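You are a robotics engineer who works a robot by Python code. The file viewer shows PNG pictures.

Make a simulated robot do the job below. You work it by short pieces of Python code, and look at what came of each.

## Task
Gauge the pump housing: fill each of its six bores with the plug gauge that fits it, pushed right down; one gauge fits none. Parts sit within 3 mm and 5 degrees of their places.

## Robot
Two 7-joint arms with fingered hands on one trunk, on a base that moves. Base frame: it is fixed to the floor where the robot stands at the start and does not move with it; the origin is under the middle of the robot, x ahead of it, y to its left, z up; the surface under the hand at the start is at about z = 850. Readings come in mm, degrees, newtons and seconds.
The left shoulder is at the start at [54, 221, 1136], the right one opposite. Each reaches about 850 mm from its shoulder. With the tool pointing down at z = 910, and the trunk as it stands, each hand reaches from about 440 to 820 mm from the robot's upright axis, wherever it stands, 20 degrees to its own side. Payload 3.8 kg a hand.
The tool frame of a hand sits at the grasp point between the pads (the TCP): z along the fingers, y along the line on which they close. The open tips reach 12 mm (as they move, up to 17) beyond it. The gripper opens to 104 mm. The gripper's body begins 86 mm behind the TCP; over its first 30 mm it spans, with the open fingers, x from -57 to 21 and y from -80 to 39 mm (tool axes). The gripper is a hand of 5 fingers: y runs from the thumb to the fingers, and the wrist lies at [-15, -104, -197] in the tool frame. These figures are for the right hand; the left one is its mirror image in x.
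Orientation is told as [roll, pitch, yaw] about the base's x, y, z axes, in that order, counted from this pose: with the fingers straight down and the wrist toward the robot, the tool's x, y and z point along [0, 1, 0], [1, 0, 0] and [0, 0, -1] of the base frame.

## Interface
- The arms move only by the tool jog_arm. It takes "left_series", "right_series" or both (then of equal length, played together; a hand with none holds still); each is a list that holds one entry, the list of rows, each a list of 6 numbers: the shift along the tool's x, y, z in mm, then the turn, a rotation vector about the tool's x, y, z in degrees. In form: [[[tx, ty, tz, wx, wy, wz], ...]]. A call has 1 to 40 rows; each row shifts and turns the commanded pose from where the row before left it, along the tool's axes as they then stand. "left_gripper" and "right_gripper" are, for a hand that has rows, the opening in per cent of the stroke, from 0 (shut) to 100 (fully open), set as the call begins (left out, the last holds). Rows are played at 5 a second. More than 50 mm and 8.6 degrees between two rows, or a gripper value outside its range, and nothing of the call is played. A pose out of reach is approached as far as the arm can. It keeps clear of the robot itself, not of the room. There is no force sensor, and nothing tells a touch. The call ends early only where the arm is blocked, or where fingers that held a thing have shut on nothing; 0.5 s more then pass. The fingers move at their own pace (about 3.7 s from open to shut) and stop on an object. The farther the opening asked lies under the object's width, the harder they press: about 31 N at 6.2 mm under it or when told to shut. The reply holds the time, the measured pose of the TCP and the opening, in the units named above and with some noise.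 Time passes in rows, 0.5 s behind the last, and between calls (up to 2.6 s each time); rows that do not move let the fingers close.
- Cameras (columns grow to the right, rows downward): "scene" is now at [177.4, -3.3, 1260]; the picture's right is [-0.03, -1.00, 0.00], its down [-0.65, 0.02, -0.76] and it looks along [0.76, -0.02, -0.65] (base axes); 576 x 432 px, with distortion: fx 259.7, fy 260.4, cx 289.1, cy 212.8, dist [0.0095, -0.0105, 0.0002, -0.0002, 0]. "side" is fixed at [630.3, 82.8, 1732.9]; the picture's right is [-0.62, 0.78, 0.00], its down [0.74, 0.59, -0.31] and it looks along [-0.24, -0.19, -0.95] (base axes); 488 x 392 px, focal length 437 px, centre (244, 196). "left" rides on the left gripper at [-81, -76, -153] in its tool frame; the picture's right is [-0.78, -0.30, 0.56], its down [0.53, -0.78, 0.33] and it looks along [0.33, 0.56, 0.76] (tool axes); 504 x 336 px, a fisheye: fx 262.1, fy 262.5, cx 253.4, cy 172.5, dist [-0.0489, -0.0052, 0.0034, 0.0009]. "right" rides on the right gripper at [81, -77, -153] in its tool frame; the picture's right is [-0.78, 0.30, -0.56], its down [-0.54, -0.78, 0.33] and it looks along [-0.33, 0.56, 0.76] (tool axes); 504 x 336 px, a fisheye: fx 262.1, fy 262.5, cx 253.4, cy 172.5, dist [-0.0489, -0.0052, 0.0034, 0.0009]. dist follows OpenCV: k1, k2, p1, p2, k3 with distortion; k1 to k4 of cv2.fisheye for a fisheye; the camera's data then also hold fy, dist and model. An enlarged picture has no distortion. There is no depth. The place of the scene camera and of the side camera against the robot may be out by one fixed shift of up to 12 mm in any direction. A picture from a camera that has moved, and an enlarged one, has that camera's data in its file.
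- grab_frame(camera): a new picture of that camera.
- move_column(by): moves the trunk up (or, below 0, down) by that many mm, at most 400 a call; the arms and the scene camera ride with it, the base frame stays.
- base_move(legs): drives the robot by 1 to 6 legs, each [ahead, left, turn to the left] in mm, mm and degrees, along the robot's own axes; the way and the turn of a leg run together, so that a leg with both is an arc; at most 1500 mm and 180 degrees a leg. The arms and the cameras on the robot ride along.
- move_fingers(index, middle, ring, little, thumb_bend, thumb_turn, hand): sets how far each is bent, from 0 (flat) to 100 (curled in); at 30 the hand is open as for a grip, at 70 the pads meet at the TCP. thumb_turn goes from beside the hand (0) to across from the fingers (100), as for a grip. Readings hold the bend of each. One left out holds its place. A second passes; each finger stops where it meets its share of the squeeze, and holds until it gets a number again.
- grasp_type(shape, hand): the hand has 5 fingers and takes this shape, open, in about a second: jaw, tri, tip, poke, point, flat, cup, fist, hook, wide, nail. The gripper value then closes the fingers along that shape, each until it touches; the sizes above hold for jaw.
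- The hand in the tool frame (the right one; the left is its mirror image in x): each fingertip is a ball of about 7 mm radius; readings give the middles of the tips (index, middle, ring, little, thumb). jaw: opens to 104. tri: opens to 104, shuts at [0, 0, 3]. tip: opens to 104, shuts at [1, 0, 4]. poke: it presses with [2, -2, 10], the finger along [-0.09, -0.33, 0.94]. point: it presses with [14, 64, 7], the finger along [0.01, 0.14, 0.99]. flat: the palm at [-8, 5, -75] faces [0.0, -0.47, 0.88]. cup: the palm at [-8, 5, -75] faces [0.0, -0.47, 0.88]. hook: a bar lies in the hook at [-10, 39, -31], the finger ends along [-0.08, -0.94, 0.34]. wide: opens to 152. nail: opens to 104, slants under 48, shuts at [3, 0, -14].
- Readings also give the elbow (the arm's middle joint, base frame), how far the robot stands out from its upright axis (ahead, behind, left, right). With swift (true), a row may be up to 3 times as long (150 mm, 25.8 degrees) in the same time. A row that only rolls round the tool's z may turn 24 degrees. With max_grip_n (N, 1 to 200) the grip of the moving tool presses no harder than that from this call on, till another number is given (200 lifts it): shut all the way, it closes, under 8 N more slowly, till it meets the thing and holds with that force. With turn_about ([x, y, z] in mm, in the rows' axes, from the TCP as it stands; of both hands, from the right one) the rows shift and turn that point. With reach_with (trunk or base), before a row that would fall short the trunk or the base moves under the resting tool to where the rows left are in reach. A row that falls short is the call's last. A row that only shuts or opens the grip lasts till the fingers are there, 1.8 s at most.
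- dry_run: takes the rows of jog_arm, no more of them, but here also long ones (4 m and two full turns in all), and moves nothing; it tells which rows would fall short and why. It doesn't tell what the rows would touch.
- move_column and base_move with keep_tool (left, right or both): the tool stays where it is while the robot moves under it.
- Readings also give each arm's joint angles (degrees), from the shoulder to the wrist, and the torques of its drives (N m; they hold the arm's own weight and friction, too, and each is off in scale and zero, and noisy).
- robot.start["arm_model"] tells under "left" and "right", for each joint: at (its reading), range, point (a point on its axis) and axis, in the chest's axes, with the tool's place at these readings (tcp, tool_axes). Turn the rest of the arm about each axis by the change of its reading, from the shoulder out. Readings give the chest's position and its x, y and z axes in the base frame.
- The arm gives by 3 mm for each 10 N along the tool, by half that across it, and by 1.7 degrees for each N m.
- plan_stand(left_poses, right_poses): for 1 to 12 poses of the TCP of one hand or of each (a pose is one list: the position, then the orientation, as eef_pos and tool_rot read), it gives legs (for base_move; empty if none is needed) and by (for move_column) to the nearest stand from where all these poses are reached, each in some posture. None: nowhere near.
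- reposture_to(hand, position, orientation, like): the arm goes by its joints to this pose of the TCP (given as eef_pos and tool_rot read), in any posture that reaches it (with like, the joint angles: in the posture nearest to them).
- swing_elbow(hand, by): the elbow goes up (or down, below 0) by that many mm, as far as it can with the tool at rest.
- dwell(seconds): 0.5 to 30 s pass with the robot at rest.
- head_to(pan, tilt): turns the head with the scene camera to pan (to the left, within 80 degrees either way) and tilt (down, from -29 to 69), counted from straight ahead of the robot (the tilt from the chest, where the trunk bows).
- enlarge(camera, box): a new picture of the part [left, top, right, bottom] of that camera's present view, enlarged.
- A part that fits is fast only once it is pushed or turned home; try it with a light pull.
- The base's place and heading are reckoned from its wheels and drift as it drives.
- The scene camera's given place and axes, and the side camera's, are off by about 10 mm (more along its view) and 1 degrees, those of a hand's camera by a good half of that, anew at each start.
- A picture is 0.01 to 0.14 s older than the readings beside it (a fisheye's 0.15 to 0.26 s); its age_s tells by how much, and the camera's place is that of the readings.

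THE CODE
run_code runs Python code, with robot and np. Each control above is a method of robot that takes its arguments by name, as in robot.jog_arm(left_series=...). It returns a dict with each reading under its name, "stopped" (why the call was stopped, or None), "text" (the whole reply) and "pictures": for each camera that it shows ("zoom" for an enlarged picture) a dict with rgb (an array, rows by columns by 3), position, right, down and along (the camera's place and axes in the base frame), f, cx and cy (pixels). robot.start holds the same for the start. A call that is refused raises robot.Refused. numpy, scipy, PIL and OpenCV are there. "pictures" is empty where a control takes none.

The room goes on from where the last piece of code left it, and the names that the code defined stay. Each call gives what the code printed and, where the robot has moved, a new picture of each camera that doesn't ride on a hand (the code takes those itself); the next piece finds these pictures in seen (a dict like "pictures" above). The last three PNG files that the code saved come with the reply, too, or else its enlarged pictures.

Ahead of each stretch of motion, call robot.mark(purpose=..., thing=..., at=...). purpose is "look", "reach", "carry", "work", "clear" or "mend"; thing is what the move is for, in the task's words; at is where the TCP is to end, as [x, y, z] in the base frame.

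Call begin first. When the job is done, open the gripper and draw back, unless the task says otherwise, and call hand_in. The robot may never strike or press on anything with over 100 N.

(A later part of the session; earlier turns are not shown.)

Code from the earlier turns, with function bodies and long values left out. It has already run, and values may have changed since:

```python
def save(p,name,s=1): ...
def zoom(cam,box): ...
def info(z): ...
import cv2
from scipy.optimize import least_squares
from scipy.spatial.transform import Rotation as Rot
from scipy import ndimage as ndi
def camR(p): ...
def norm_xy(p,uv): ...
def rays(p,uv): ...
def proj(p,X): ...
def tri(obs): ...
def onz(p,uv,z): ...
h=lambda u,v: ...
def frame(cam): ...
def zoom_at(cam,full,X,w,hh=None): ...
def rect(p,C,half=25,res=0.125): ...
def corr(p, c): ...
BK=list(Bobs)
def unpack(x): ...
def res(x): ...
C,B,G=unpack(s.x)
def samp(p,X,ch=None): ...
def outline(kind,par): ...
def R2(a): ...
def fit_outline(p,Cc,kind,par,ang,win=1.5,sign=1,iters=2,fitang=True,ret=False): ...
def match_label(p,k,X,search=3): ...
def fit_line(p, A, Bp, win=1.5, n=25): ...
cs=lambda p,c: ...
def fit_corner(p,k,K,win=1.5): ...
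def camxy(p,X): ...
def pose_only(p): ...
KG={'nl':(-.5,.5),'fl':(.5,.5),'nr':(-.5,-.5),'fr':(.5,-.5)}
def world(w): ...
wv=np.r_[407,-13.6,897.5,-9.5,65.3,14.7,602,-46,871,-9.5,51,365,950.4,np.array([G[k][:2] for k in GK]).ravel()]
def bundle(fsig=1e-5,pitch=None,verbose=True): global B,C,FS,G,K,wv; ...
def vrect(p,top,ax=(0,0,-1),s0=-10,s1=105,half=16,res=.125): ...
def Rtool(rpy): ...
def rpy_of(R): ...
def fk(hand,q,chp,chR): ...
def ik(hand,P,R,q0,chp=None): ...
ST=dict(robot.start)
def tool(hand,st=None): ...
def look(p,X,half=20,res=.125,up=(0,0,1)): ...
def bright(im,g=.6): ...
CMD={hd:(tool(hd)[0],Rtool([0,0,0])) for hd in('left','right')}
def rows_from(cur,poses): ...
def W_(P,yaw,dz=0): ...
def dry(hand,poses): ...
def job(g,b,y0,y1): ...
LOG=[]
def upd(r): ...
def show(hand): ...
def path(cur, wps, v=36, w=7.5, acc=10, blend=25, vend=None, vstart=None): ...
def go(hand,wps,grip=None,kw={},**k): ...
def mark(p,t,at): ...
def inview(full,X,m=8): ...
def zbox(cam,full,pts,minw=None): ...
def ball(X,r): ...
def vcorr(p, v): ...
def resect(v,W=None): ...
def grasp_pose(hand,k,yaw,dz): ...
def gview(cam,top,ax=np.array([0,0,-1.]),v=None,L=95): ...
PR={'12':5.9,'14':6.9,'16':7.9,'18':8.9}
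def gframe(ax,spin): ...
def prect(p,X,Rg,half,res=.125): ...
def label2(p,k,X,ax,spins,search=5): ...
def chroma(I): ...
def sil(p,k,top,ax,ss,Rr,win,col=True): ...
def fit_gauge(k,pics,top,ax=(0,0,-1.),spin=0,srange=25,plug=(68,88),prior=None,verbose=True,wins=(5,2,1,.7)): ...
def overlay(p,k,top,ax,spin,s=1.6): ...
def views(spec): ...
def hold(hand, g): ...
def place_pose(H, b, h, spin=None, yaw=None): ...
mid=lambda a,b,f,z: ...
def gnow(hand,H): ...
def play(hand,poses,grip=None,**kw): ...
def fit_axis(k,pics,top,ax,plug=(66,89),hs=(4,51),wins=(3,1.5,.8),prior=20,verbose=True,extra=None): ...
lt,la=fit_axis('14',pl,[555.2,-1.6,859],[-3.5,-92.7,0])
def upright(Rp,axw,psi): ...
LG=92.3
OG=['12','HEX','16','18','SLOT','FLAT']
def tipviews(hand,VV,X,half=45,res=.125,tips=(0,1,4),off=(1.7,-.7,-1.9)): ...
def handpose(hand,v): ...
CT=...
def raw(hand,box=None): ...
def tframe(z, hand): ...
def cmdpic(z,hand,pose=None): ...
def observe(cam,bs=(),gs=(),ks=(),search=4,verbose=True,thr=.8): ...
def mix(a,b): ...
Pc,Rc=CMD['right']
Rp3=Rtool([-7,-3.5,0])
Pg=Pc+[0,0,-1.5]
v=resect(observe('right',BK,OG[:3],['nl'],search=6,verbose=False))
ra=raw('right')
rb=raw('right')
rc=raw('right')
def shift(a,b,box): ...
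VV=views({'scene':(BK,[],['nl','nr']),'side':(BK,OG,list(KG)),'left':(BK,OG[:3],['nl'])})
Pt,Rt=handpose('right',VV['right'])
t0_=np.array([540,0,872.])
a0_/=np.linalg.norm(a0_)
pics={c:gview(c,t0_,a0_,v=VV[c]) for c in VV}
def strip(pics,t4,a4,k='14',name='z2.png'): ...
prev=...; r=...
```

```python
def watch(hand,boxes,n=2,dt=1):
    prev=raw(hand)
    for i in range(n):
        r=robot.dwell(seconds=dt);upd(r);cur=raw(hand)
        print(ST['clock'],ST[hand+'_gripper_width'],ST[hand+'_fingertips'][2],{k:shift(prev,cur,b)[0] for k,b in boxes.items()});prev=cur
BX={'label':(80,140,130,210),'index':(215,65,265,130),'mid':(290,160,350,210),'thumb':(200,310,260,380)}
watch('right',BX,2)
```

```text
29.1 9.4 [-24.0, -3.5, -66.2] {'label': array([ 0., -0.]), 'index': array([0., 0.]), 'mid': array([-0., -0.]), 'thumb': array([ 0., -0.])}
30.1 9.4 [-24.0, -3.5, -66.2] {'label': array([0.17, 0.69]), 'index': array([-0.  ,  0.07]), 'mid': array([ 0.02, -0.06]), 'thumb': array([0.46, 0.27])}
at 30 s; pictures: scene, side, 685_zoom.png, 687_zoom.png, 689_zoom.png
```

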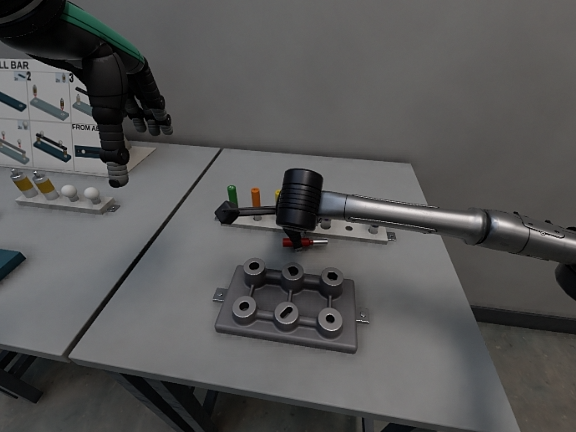

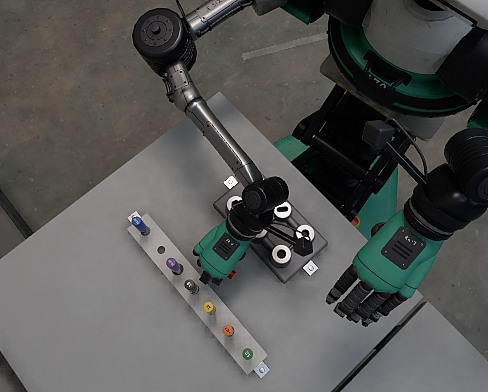

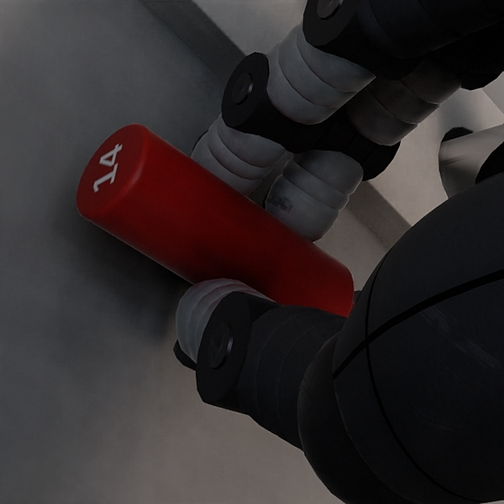

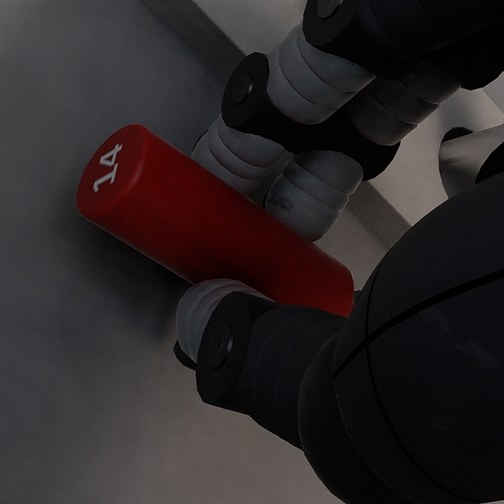

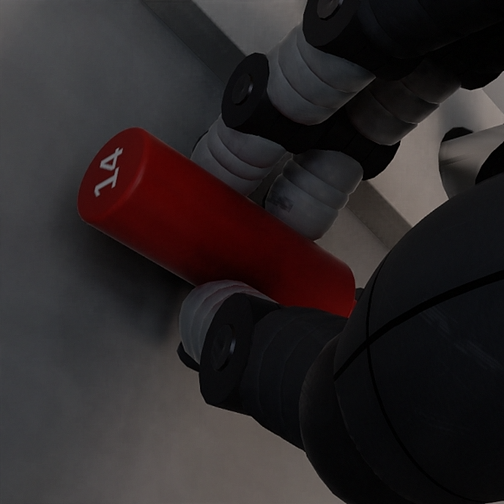

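```python
def edges(k,pics,top,ax,win,useplug):
    E=[]
    for c,p in pics.items():
        hs,pg=p.get('_rng',((4,51),(66,89)))
        if hs:
            for X in sil(p,k,top,ax,np.arange(hs[0],hs[1],1.),8.85,win): E.append((p['position'],X,8.85,0,c))
        if useplug and pg and k in PR:
            for X in sil(p,k,top,ax,np.arange(pg[0],pg[1],1.),PR[k],win,False): E.append((p['position'],X,PR[k],1,c))
    return E
def gframe(ax,spin):
    up=-np.array(ax,float);c=np.cross([0,0,1.],up);n=np.linalg.norm(c)
    Rt=Rot.from_rotvec(c/n*np.arctan2(n,up[2])).as_matrix() if n>1e-9 else np.eye(3)
    return Rt@Rot.from_euler('z',spin,degrees=True).as_matrix()
def fit_gauge(k,pics,top,ax=(0,0,-1.),spin=0,srange=24,prior=20,verbose=True,wins=(5,2,1,.7,.7),lsearch=5):
    top=np.array(top,float);ax=np.array(ax,float);t0=top.copy();a0=ax.copy()
    u=np.cross(a0,[1,0,0]);u/=np.linalg.norm(u);w_=np.cross(a0,u);x=np.zeros(7)
    def ta(x): a=80*a0+x[3]*u+x[4]*w_;return t0+x[:3],a/np.linalg.norm(a)
    for it,win in enumerate(wins):
        Lb=[]
        for c,p in pics.items():
            if it in(0,2,3): p['_l']=label2(p,k,top,ax,spin+(np.arange(-srange,srange+1,4.) if it==0 else np.arange(-4,4.1,1.)),lsearch if it==0 else 2.5)
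            if p['_l'][0]>.87: Lb.append((c,p['position'],)+p['_l'])
        if Lb: spin=np.average([l[3] for l in Lb],weights=[1/(1.005-l[2])**2 for l in Lb])
        E=edges(k,pics,top,ax,win,it>1)
        O=np.array([e[0] for e in E]);Dn=np.array([e[1]-e[0] for e in E]);Dn/=np.linalg.norm(Dn,axis=1)[:,None];Rr=np.array([e[2] for e in E]);ty=np.array([e[3] for e in E])
        def r(x):
            t,a=ta(x);n=np.cross(Dn,a);n/=np.linalg.norm(n,axis=1)[:,None]
            o=[(np.abs(((t-O)*n).sum(1))-Rr-x[5+ty])/.1,x[5:]/.05,x[:5]/prior]
            for l in Lb:
                d=l[4]-l[1];d/=np.linalg.norm(d);o+=[np.cross(d,t-l[1])/.15]*15
            return np.concatenate(o)
        if it==0: x=least_squares(r,x,loss='soft_l1').x
        s=least_squares(r,x,loss='cauchy');x=s.x;top,ax=ta(x)
    if verbose:
        f=s.fun[:len(E)];cc=np.array([e[4] for e in E])
        print(k,'top',top,'tip',top+LG*ax,'axis deg',np.degrees(ax),'spin %.2f'%spin,'dr',x[5:],{c:(int((np.abs(f[cc==c])<2).sum()),int((cc==c).sum())) for c in pics},
          [(l[0],round(l[2],2),round(float(l[3]),1),round(float(np.linalg.norm(np.cross((l[4]-l[1])/np.linalg.norm(l[4]-l[1]),top-l[1]))),2)) for l in Lb])
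    return top,ax,spin
VV=views({'scene':(BK,[],['nl','nr']),'side':(BK,OG,list(KG)),'left':(BK,OG[:3],['nl'])});VV['right']=resect(observe('right',BK,OG[:3],['nl'],search=6,verbose=False))
t0_=np.array([539.5,-1.5,872.]);a0_=np.array([0.02,-1,0.0]);a0_/=np.linalg.norm(a0_)
pics={c:gview(c,t0_,a0_,v=VV[c]) for c in VV}
pics['side']['_rng']=((2,9),None);pics['left']['_rng']=((3,13),None);pics['right']['_rng']=((4,51),None)
sp0=label2(pics['right'],'14',t0_,a0_,np.arange(-180,180,5.));print(sp0)
g=fit_gauge('14',pics,t0_,a0_,sp0[1],srange=8,wins=(3,2,1,.7,.7))
strip(pics,g[0],g[1],name='z1.png')
Pt,Rt=handpose('right',VV['right'])
H=dict(top=Rt.T@(g[0]-Pt),Rg=Rt.T@gframe(g[1],g[2]));print(H['top'],-H['Rg'][:,2])
for yw in(-4,0,4,8,12):
    hv=place_pose(H,'NL',14,yaw=yw);P,R=CMD['right']
    wps=[(P+[-35,0,85],R),(np.r_[445,15,1000.],mid(CMD['right'],hv,.6,0)[1]),(hv[0]+[0,0,22],hv[1]),hv]
    ps=path(CMD['right'],wps,v=26,w=6,acc=7,blend=25);print(yw,hv[0],rpy_of(hv[1]),len(ps),dry('right',ps+[place_pose(H,'NL',-12,yaw=yw)]))
```

```text
resect scene 6 [ 0.01  0.01 -0.2   0.02  0.01  0.02] cost 0.8
resect side 13 [-0.03  0.02  0.02  0.01  0.01 -0.  ] cost 1.7
resect left 8 [-0.02  0.04  0.11  0.01 -0.01  0.  ] cost 1.2
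resect right 4 [ 1.12  1.54 -0.06 -0.07  0.12  0.05] cost 5.5
(0.9016628265380859, np.float64(115.26780457824974), array([539.55,  -1.5 , 872.32]))
14 top [539.34  -1.13 873.11] tip [544.38 -93.15 868.02] axis deg [  3.13 -57.12  -3.16] spin 115.30 dr [-0.02 -0.23] {'scene': (77, 97), 'side': (14, 14), 'left': (12, 20), 'right': (64, 72)} [('right', 0.97, 115.3, 0.27)]
[32.56 -4.2  -2.8 ] [-0.98  0.05  0.18]
-4 [390.37  54.48 965.58] [79.56  3.04 -4.  ] 23 every row is in reach
right fingertips at the last pose, as now bent (base frame): [[402.0, 58.0, 948.0], [402.0, 55.0, 931.0], [380.0, -15.0, 928.0], [377.0, -22.0, 917.0], [374.0, 58.0, 941.0]]
0 [390.59  54.65 965.58] [79.56  3.04 -0.  ] 23 every row is in reach
right fingertips at the last pose, as now bent (base frame): [[402.0, 59.0, 948.0], [402.0, 56.0, 931.0], [386.0, -16.0, 928.0], [383.0, -23.0, 917.0], [374.0, 57.0, 941.0]]
4 [390.81  54.83 965.58] [79.56  3.04  4.  ] 23 every row is in reach
right fingertips at the last pose, as now bent (base frame): [[401.0, 60.0, 948.0], [402.0, 57.0, 931.0], [390.0, -16.0, 928.0], [388.0, -23.0, 917.0], [374.0, 56.0, 941.0]]
8 [391.01  55.02 965.58] [79.56  3.04  8.  ] 23 every row is in reach
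right fingertips at the last pose, as now bent (base frame): [[401.0, 61.0, 948.0], [402.0, 58.0, 930.0], [396.0, -15.0, 928.0], [394.0, -23.0, 917.0], [374.0, 55.0, 941.0]]
12 [391.19  55.23 965.58] [79.56  3.04 12.  ] 23 every row is in reach
right fingertips at the last pose, as now bent (base frame): [[401.0, 62.0, 948.0], [402.0, 59.0, 930.0], [401.0, -14.0, 928.0], [400.0, -22.0, 917.0], [374.0, 54.0, 941.0]]
at 30 s; pictures: scene, side, z1.png
```

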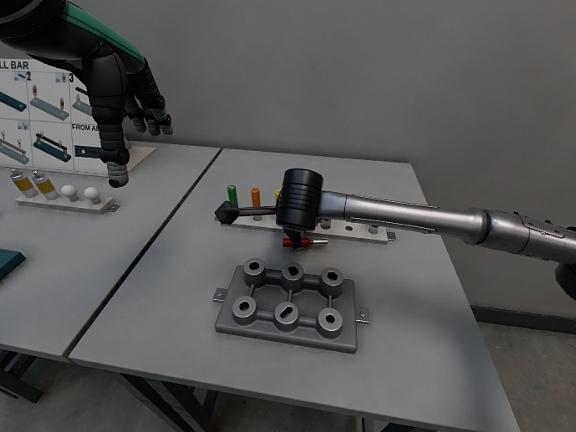

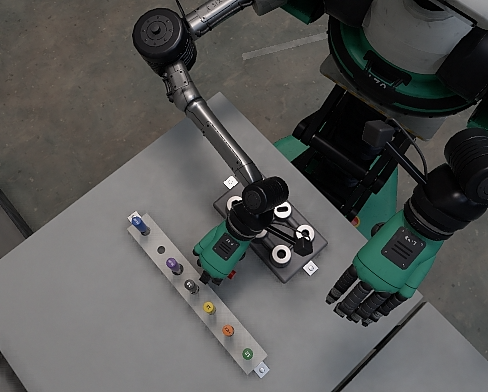

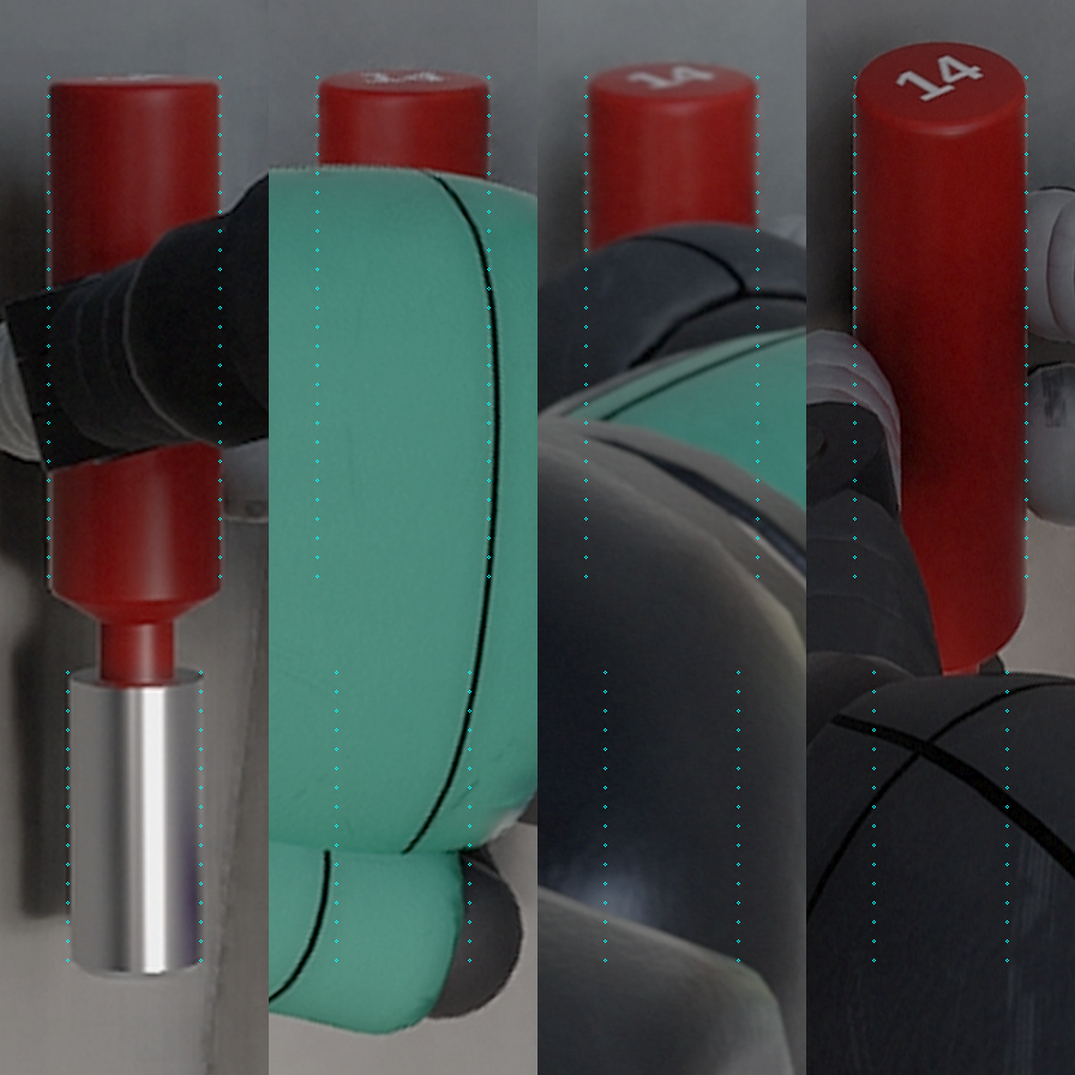

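```python
yw=4;hv=place_pose(H,'NL',12,yaw=yw);P,R=CMD['right']
wps=[(P+[-35,0,85],R),(np.r_[445,15,1000.],mid(CMD['right'],hv,.6,0)[1]),(hv[0]+[0,0,22],hv[1]),hv]
mark('carry','plug gauge 14',place_pose(H,'NL',-11,yaw=yw)[0])
r=go('right',wps,v=24,w=5.5,acc=6,blend=25);print(ST['right_fingertips'],ST['right_joint angles'],ST['right_elbow'],ST['chest position'])
g=gnow('right',H)
VV=views({'scene':(BK,OG,['nl','nr']),'side':(BK,OG,list(KG)),'left':(BK,OG,['nl','nr']),'right':(BK,OG,['nl','nr'])})
Pt,Rt=handpose('right',VV['right']);print(Pt-CMD['right'][0],rpy_of(Rt))
pics={c:gview(c,g[0],g[1],v=VV[c],L=115) for c in VV}
def quad(pics,k,g,name='z1.png',s=1.25):
    ims=[overlay(p,k,*g,s=s*504/max(p['rgb'].shape[:2])) for p in pics.values()];n=int(round(504*s))
    ims=[np.pad(i,((0,max(0,n-i.shape[0])),(0,max(0,n-i.shape[1])),(0,0)))[:n,:n] for i in ims]
    if len(ims)==3: ims.append(ims[0]*0)
    save(np.hstack(ims) if len(ims)<3 else np.vstack([np.hstack(ims[:2]),np.hstack(ims[2:])]),name)
quad(pics,'14',g)
```

```text
right t 35.6 pos [391.   55.4 965.1] rot [79.6, 2.9, 4.0] | cmd [390.81  54.83 963.58] [79.56  3.04  4.  ] | d [0.19 0.57 1.52] w 8.9 stopped None
[[9.4, 11.0, 4.1], [-9.5, 12.0, 3.7], [-24.0, -3.5, -66.2], [-37.3, -5.6, -70.9], [-0.6, -16.2, 3.4]] [29.4, 51.4, -50.4, 134.8, -153.6, 21.4, -72.1] [143.3, -434.8, 952.7] [14.8, 0.3, 1140.5]
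resect scene 10 [-0.05  0.18 -0.12  0.03  0.01 -0.  ] cost 3.2
resect side 13 [-0.08  0.05 -0.01  0.01  0.01 -0.01] cost 0.9
resect left 10 [-0.05  0.06  0.13  0.03 -0.02 -0.  ] cost 2.0
resect right 7 [-2.81  1.76  0.54 -0.02  0.11 -0.05] cost 12.7
[-1.99  2.32  0.4 ] [79.44  3.04  3.97]
at 36 s; pictures: scene, side, z1.png
```

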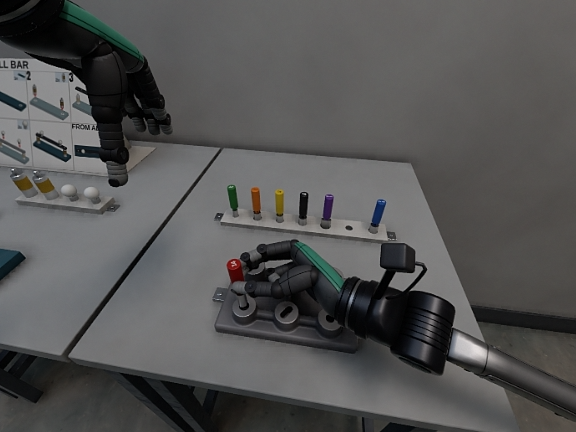

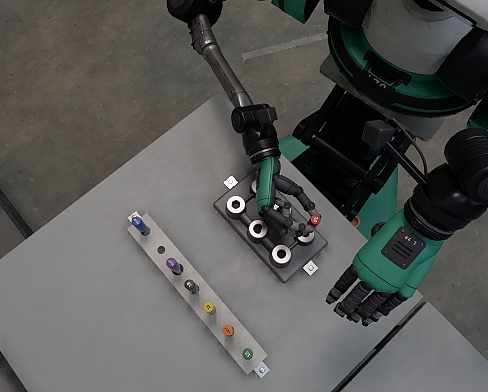

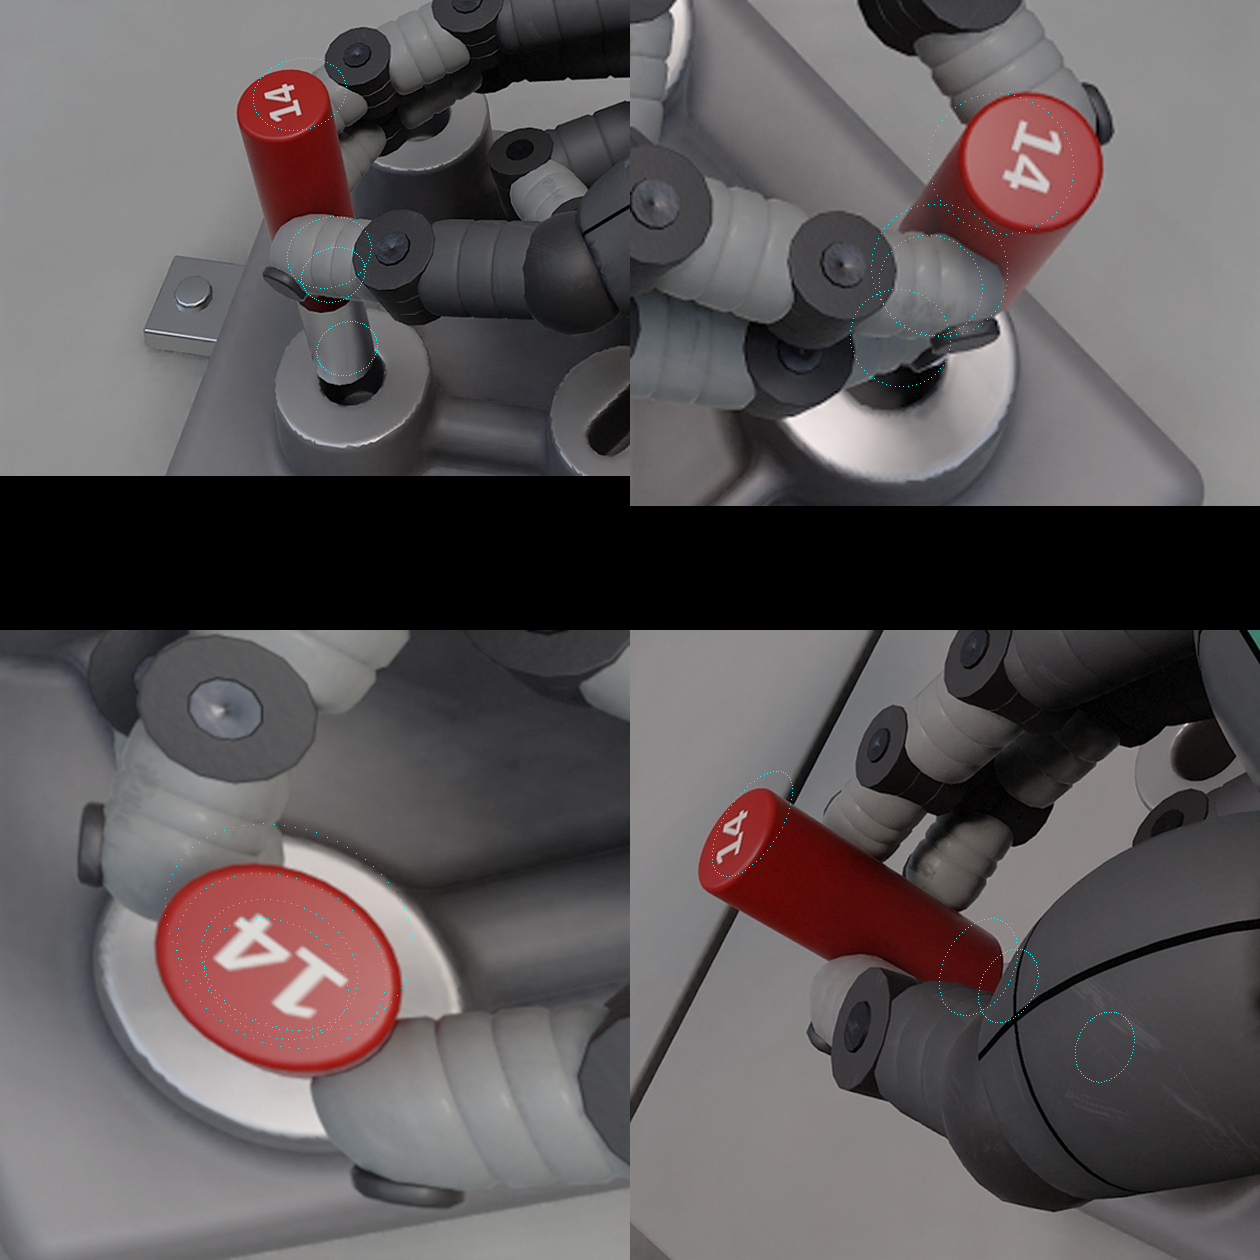

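```python
def resect(v,W=None,verbose=True):
    W=W or world(wv);sp,sr=(2,.3) if v['cam'] in CT else(.6,.15)
    if not v['obs']: v['e']=np.zeros(6);print('no features',v['cam']);return v
    def r(e):
        q=corr(v['pose'],C[v['cam']]+e);c=(np.array([W[o[0]] for o in v['obs']])-q['position'])@camR(q)
        m=np.c_[np.array([o[1] for o in v['obs']]),np.ones(len(c))]; m/=np.linalg.norm(m,axis=1)[:,None]
        return np.r_[(np.cross(m,c)/np.array([o[2] for o in v['obs']])[:,None]).ravel(),e[:3]/sp,e[3:]/sr]
    s=least_squares(r,np.zeros(6),loss='soft_l1',f_scale=2);s=least_squares(r,s.x,loss='cauchy',f_scale=2.5);v['e']=s.x
    if verbose: print('resect',v['cam'],''.join(o[0][0] for o in v['obs']),s.x,'cost %.1f'%s.cost)
    return v
resect(VV['right']);pics['right']=vcorr(pics['right'],VV['right'])
pics['side']['_rng']=((4,30),None);pics['left']['_rng']=(None,None);pics['right']['_rng']=((4,51),None);pics['scene']['_rng']=((4,45),(70,90))
g=fit_gauge('14',pics,g[0]+[-2,2.3,0],g[1],g[2],srange=8,wins=(3,2,1,.7,.7))
print('tip - bore',g[0]+LG*g[1]-B['NL'])
quad(pics,'14',g);strip({c:pics[c] for c in('scene','side','right')},g[0],g[1])
```

```text
resect right GGGGGBK [-3.1   1.93  0.6   0.01  0.15 -0.05] cost 2.1
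14 top [385.26  60.56 996.48] tip [385.55  58.08 904.21] axis deg [  0.18  -1.54 -57.27] spin 119.21 dr [0.08 0.1 ] {'scene': (108, 118), 'side': (51, 52), 'left': (0, 0), 'right': (67, 72)} [('scene', 0.98, 119.4, 0.08), ('side', 0.98, 119.3, 0.19), ('left', 0.99, 119.2, 0.17), ('right', 0.98, 118.7, 0.03)]
tip - bore [-2.57  0.29 12.23]
at 36 s; pictures: z1.png, z2.png
```

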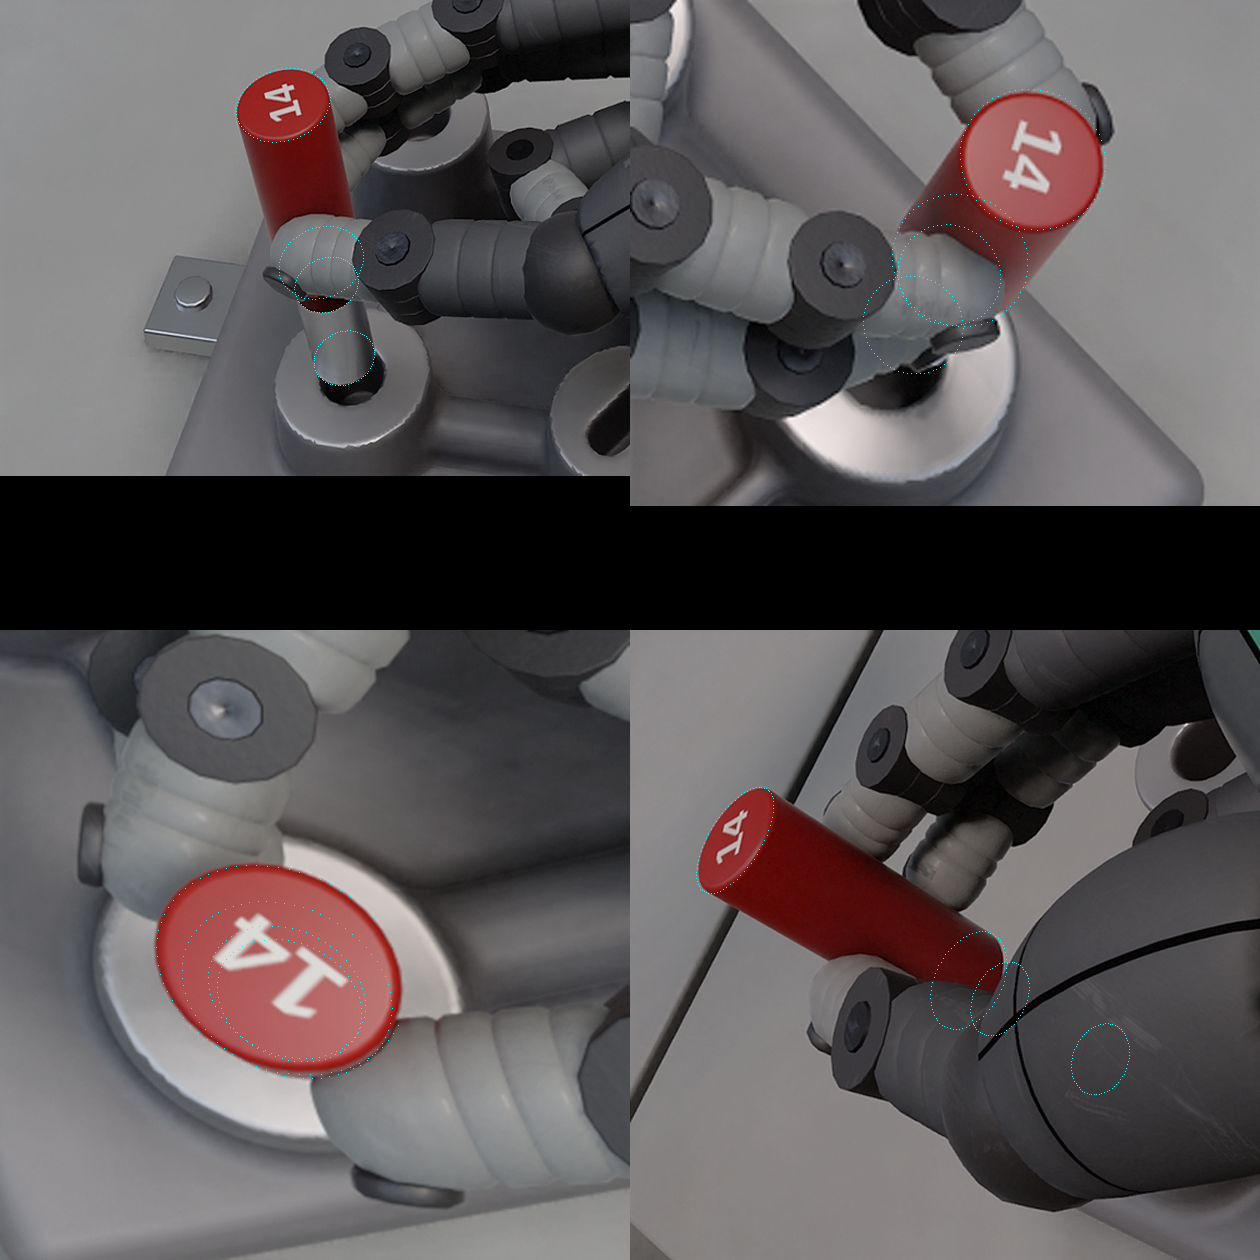

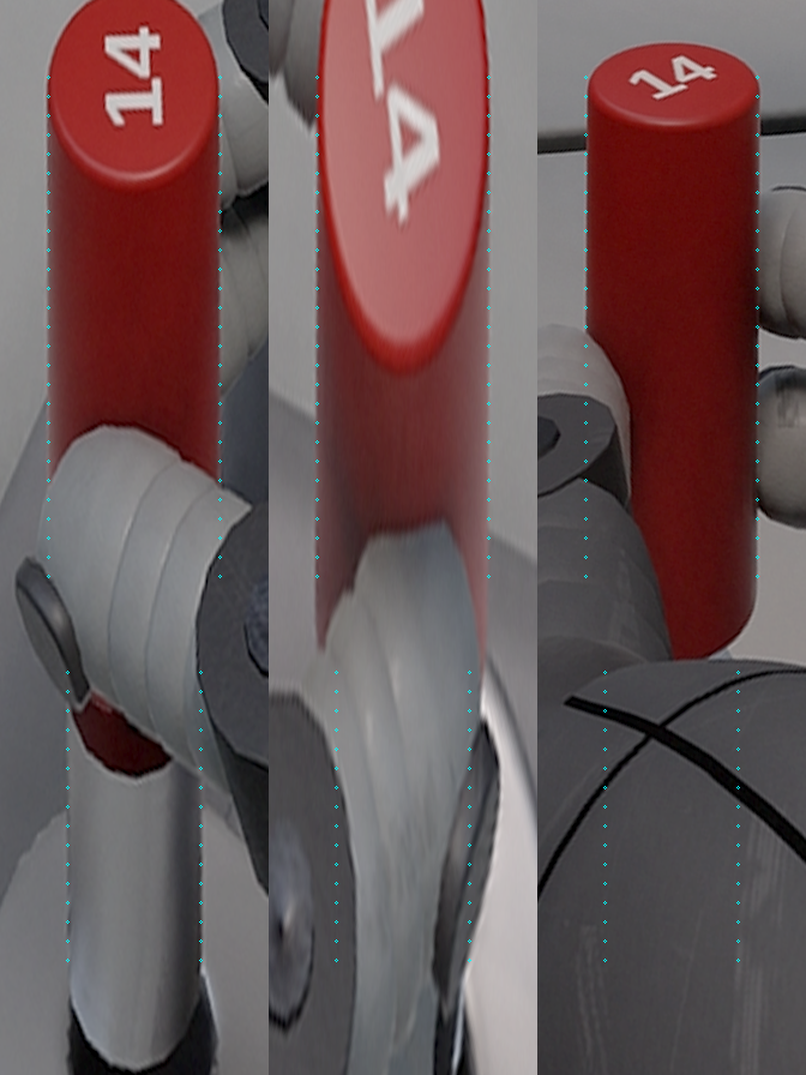

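```python
SH={'HEX':('hex',7.45),'FLAT':('flat',(8.9,5.3)),'SLOT':('slot',(4.45,6.5))}
for k in PR: SH[k]=('round',PR[k])
def tipfit(p,k,g,win=1.2):
    # near-side rim of the plug's tip, in the plane of that rim
    top,ax,spin=g;Rg=gframe(ax,spin+wv[9]);Cc=top+91.2*ax;P0,N0=outline(*SH[k]);P_=P0@Rg[:,:2].T;N=N0@Rg[:,:2].T
    v=p['position']-Cc;v[2]=0;v/=np.linalg.norm(v);m=N@v>.12;P_=P_[m];N=N[m];d=np.zeros(3)
    for w in(win,.6):
        t=np.arange(-w,w+.01,.04);I,ok=samp(p,Cc+d+P_[:,None]+t[None,:,None]*N[:,None])
        gl=np.linalg.norm(ndi.gaussian_filter1d(I,3,axis=1,order=1,mode='nearest'),axis=-1);e=t[gl.argmax(1)];wt=np.minimum(1,gl.max(1)/2)
        s=least_squares(lambda x:np.r_[wt*(N[:,:2]@x-e),x*.02],[0,0],loss='cauchy',f_scale=.12);d[:2]+=s.x
    return d[:2],int(((np.abs(N[:,:2]@s.x-e)<.15)).sum()),len(e)
def measure(hand,k,b,g0,spec,rng={},show_=True,tipc=('scene',),**kw):
    global VV,pics
    VV={c:resect(observe(c,*f,verbose=False,search=5),verbose=c==hand) for c,f in spec.items()}
    pics={c:gview(c,g0[0],g0[1],v=VV[c],L=105) for c in VV}
    for c in rng: pics[c]['_rng']=rng[c]
    kw.setdefault('srange',8);kw.setdefault('wins',(3,2,1,.7,.7))
    g=fit_gauge(k,pics,*g0,**kw)
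    if b: print('tip - bore',g[0]+LG*g[1]-B[b],{c:tipfit(pics[c],k,g) for c in tipc})
    if show_: quad(pics,k,g)
    return g
print(tipfit(pics['scene'],'14',g))
H=hold('right',g);tp=place_pose(H,'NL',2,yaw=4)
r=go('right',[tp],v=5,acc=3)
spec={'scene':(['FL','SLOT'],OG,['nl','nr']),'side':(['FL','FLAT','HEX'],OG,list(KG)),'left':(['FL','FLAT','HEX'],OG,['nl','nr']),'right':(['FL'],OG,['nl','nr'])}
rng={'side':((4,30),None),'left':(None,None),'right':((4,51),None),'scene':((4,38),(75,90))}
g=measure('right','14','NL',gnow('right',H),spec,rng)
```

```text
(array([-0.46, -0.21]), 30, 33)
right t 36.8 pos [393.2  52.5 953.6] rot [80.8, 2.8, 4.1] | cmd [393.56  52.93 953.23] [81.1   3.11  4.  ] | d [-0.36 -0.43  0.37] w 8.9 stopped None
resect right GGGGGB [-4.13  1.04  0.27 -0.09  0.31 -0.26] cost 3.8
14 top [388.32  57.84 986.98] tip [388.3   57.3  894.68] axis deg [ -0.01  -0.34 -57.29] spin 119.24 dr [0.07 0.05] {'scene': (91, 97), 'side': (51, 52), 'left': (0, 0), 'right': (68, 71)} [('scene', 0.98, 119.3, 0.27), ('side', 0.98, 119.4, 0.13), ('left', 0.99, 119.3, 0.18), ('right', 0.98, 119.0, 0.1)]
tip - bore [ 0.18 -0.49  2.7 ] {'scene': (array([-0.52, -0.15]), 30, 33)}
at 37 s; pictures: scene, side, z1.png
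```

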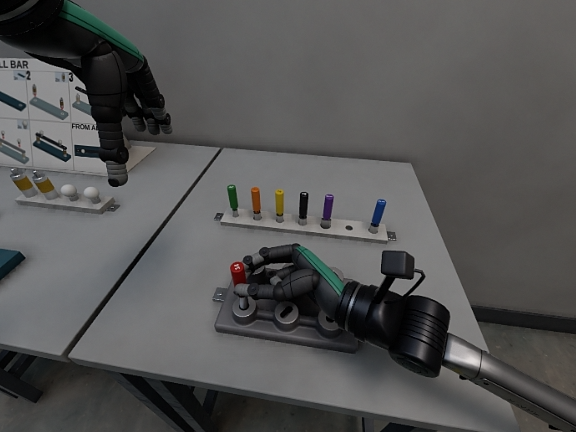

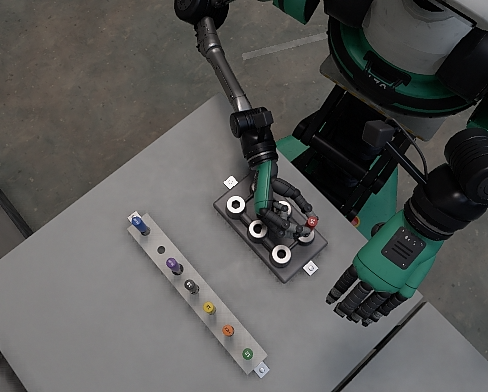

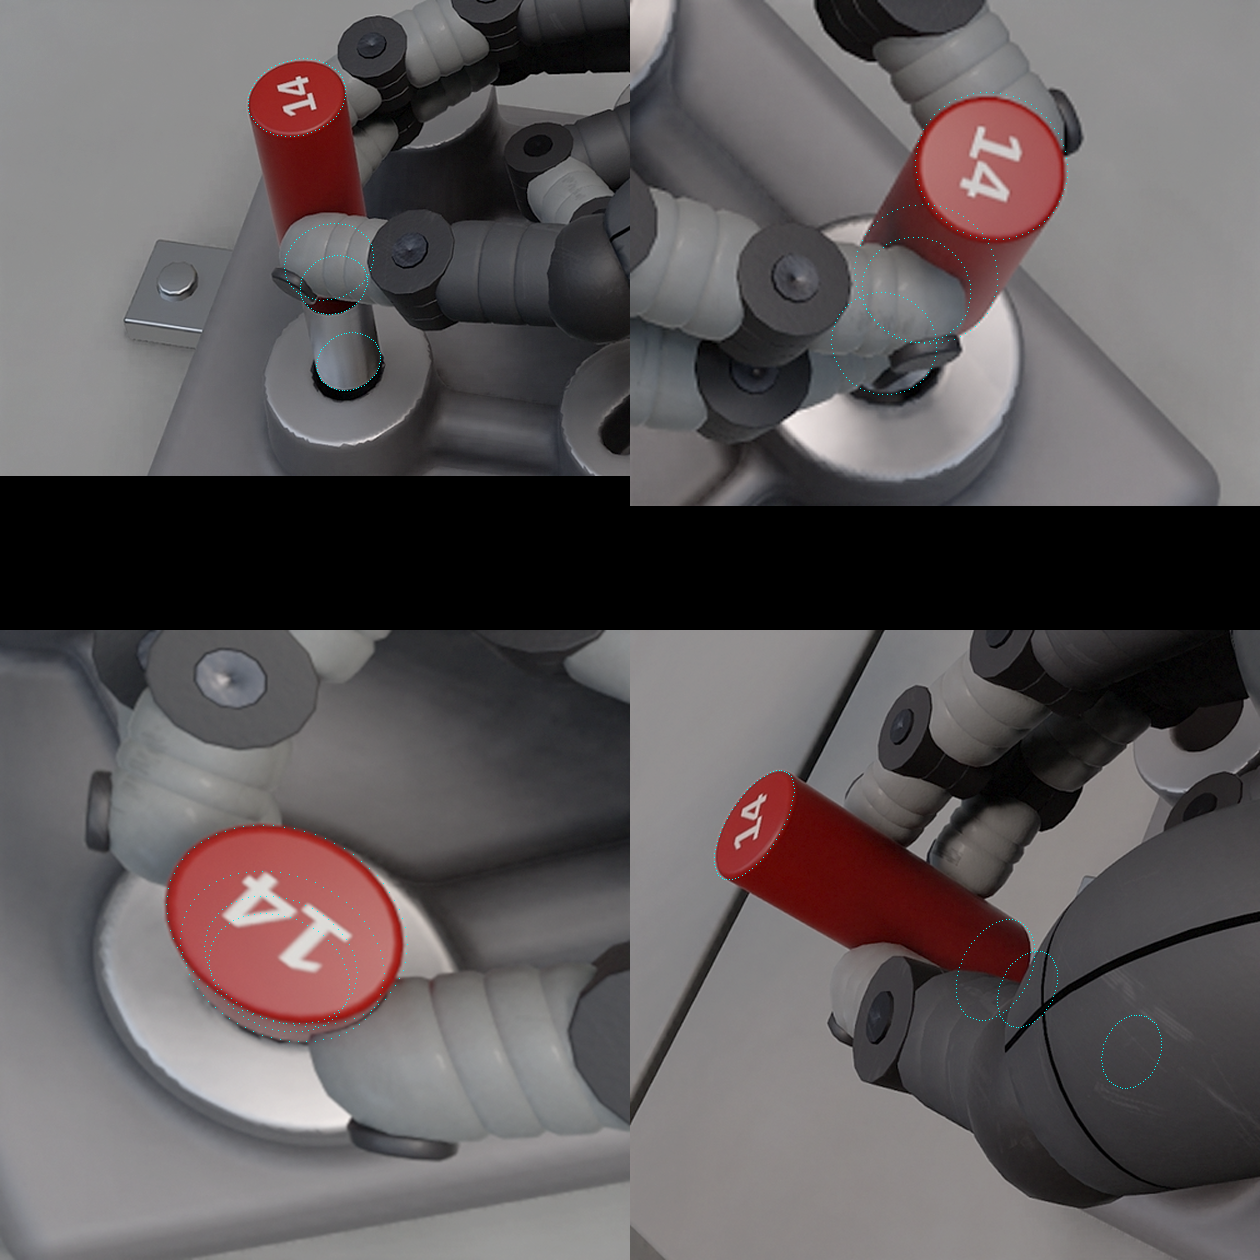

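```python
LG=92.8
Pc,Rc=CMD['right'];mark('work','plug gauge 14',Pc+[0,.5,-11])
ra=raw('right')
r=play('right',[(Pc+[0,.5,-1.5],Rc),(Pc+[0,.5,-3],Rc),(Pc+[0,.5,-4.5],Rc),(Pc+[0,.4,-6],Rc)]);rb=raw('right');print(shift(ra,rb,BX['label']),ST['right_joint torques'],LOG[-2]['right_joint torques'])
g=measure('right','14','NL',(g[0]+[0,.4,-6],g[1],g[2]),spec,{**rng,'scene':((4,38),(75,85))})
```

```text
right t 37.8 pos [393.6  52.2 947.3] rot [80.8, 2.8, 4.0] | cmd [393.56  53.33 947.23] [81.1   3.11  4.  ] | d [ 0.04 -1.13  0.07] w 8.9 stopped None
(array([0.05, 0.05]), np.float32(-0.10461359)) [6.18, 3.61, 6.07, 4.75, 0.03, -1.1, -0.2] [5.63, 3.13, 6.27, 4.11, -0.08, -1.21, -0.11]
resect right GGGGGK [-3.3   1.7   0.08 -0.01  0.27 -0.5 ] cost 3.5
14 top [388.09  57.91 980.24] tip [388.69  57.57 887.44] axis deg [  0.37  -0.21 -57.29] spin 119.17 dr [0.06 0.03] {'scene': (83, 88), 'side': (50, 52), 'left': (0, 0), 'right': (65, 72)} [('scene', 0.98, 119.2, 0.12), ('side', 0.97, 119.4, 0.13), ('left', 0.99, 119.3, 0.27), ('right', 0.98, 118.9, 0.1)]
tip - bore [ 0.57 -0.22 -4.54] {'scene': (array([0.04, 0.26]), 16, 33)}
at 38 s; pictures: scene, side, z1.png
```

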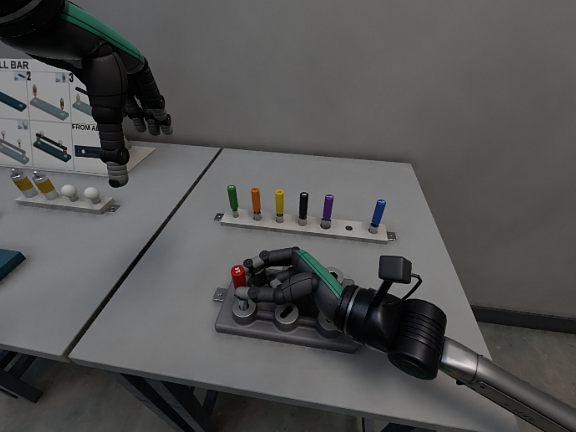

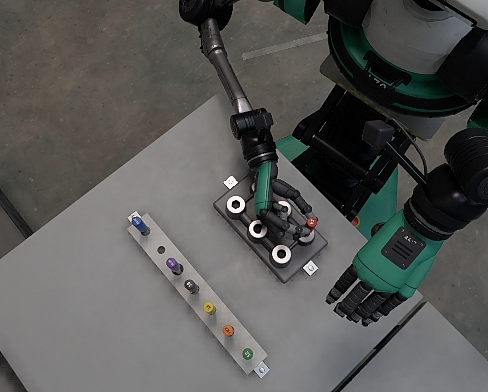

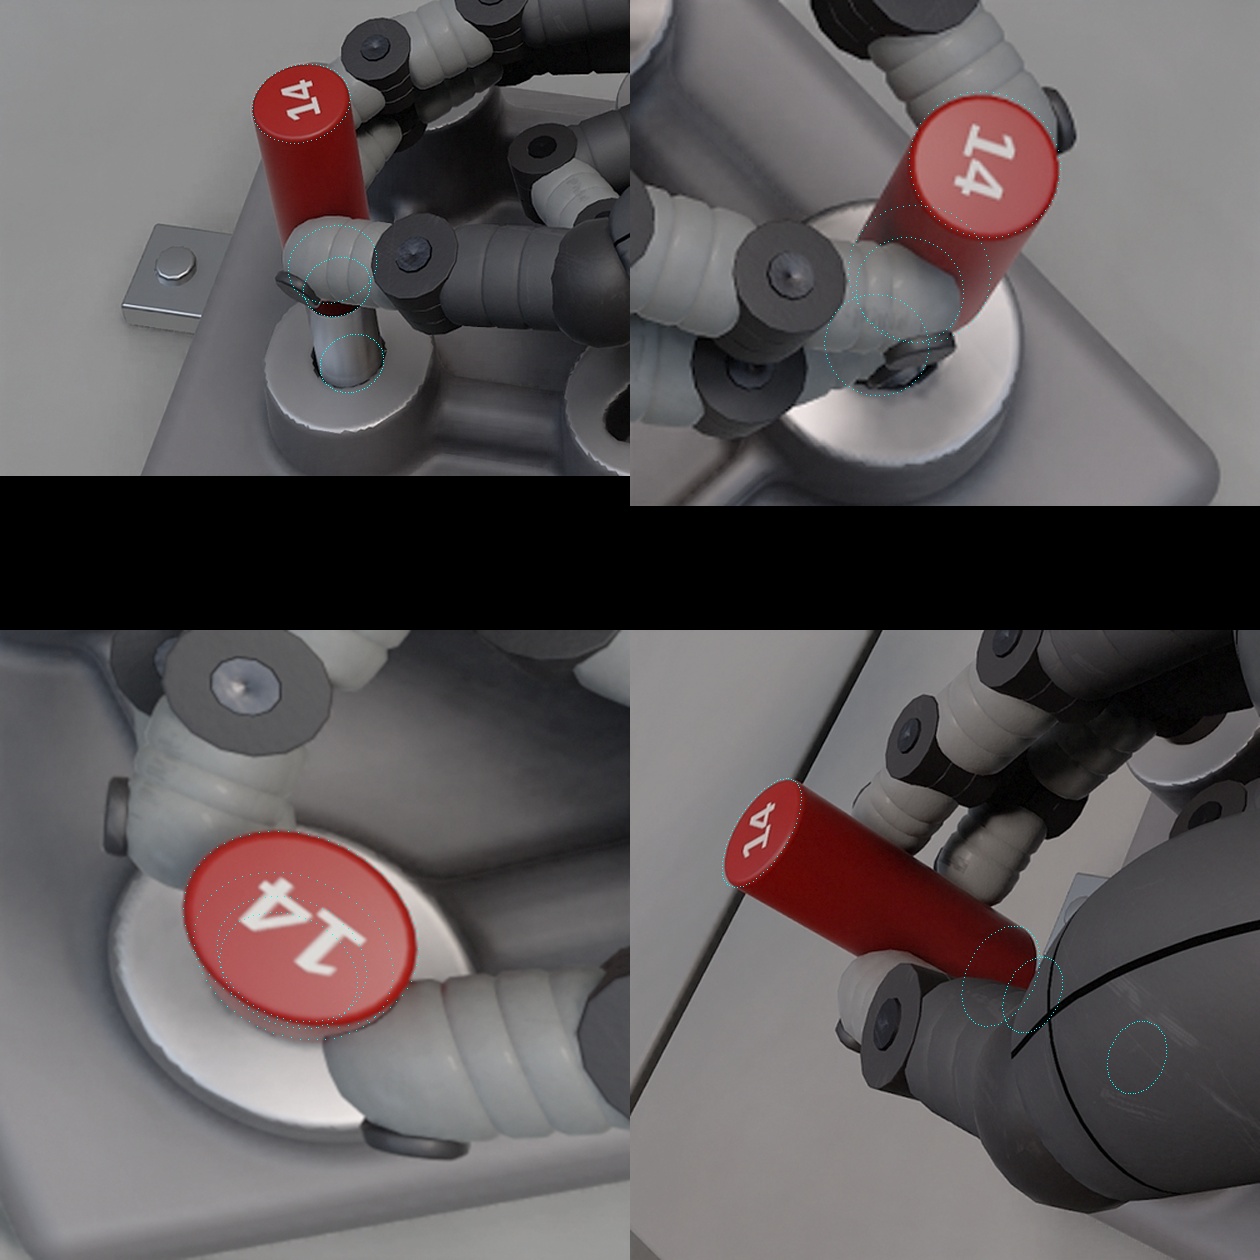

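```python
Pc,Rc=CMD['right']
r=play('right',[(Pc+[-.1,0,-2],Rc),(Pc+[-.2,0,-4],Rc),(Pc+[-.2,0,-5.2],Rc)]);rb=raw('right');print(shift(ra,rb,BX['label']),ST['right_joint torques'])
mark('clear','plug gauge 14',CMD['right'][0])
r=play('right',[CMD['right']],grip=32)
g=measure('right','14','NL',(B['NL']+[0,0,LG-20],np.array([0,0,-1.]),g[2]),spec,{**rng,'scene':((4,22),None)},lsearch=8,wins=(4,2,1,.7,.7))
```

```text
right t 38.9 pos [392.9  52.2 941.6] rot [80.8, 2.8, 4.1] | cmd [393.36  53.33 942.03] [81.1   3.11  4.  ] | d [-0.46 -1.13 -0.43] w 8.9 stopped None
(array([0.04, 0.01]), np.float32(-0.006935142)) [5.23, 3.46, 7.02, 5.6, -0.06, -1.12, -0.08]
right t 40.5 pos [392.8  52.2 942. ] rot [80.8, 2.8, 4.1] | cmd [393.36  53.33 942.03] [81.1   3.11  4.  ] | d [-0.56 -1.13 -0.03] w 30.5 stopped None
resect right GGGGK [-2.65  2.    0.48 -0.03  0.24 -0.51] cost 3.1
14 top [388.43  57.46 963.92] tip [389.11  58.46 871.13] axis deg [  0.42   0.62 -57.29] spin 119.97 dr [0.13 0.  ] {'scene': (32, 36), 'side': (44, 52), 'left': (0, 0), 'right': (94, 94)} [('scene', 0.98, 120.2, 0.11), ('side', 0.97, 120.1, 0.81), ('left', 0.98, 119.9, 0.5), ('right', 0.98, 119.7, 0.17)]
tip - bore [  0.99   0.67 -20.86] {'scene': (array([-1.22, -0.75]), 22, 33)}
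at 41 s; pictures: scene, side, z1.png
```

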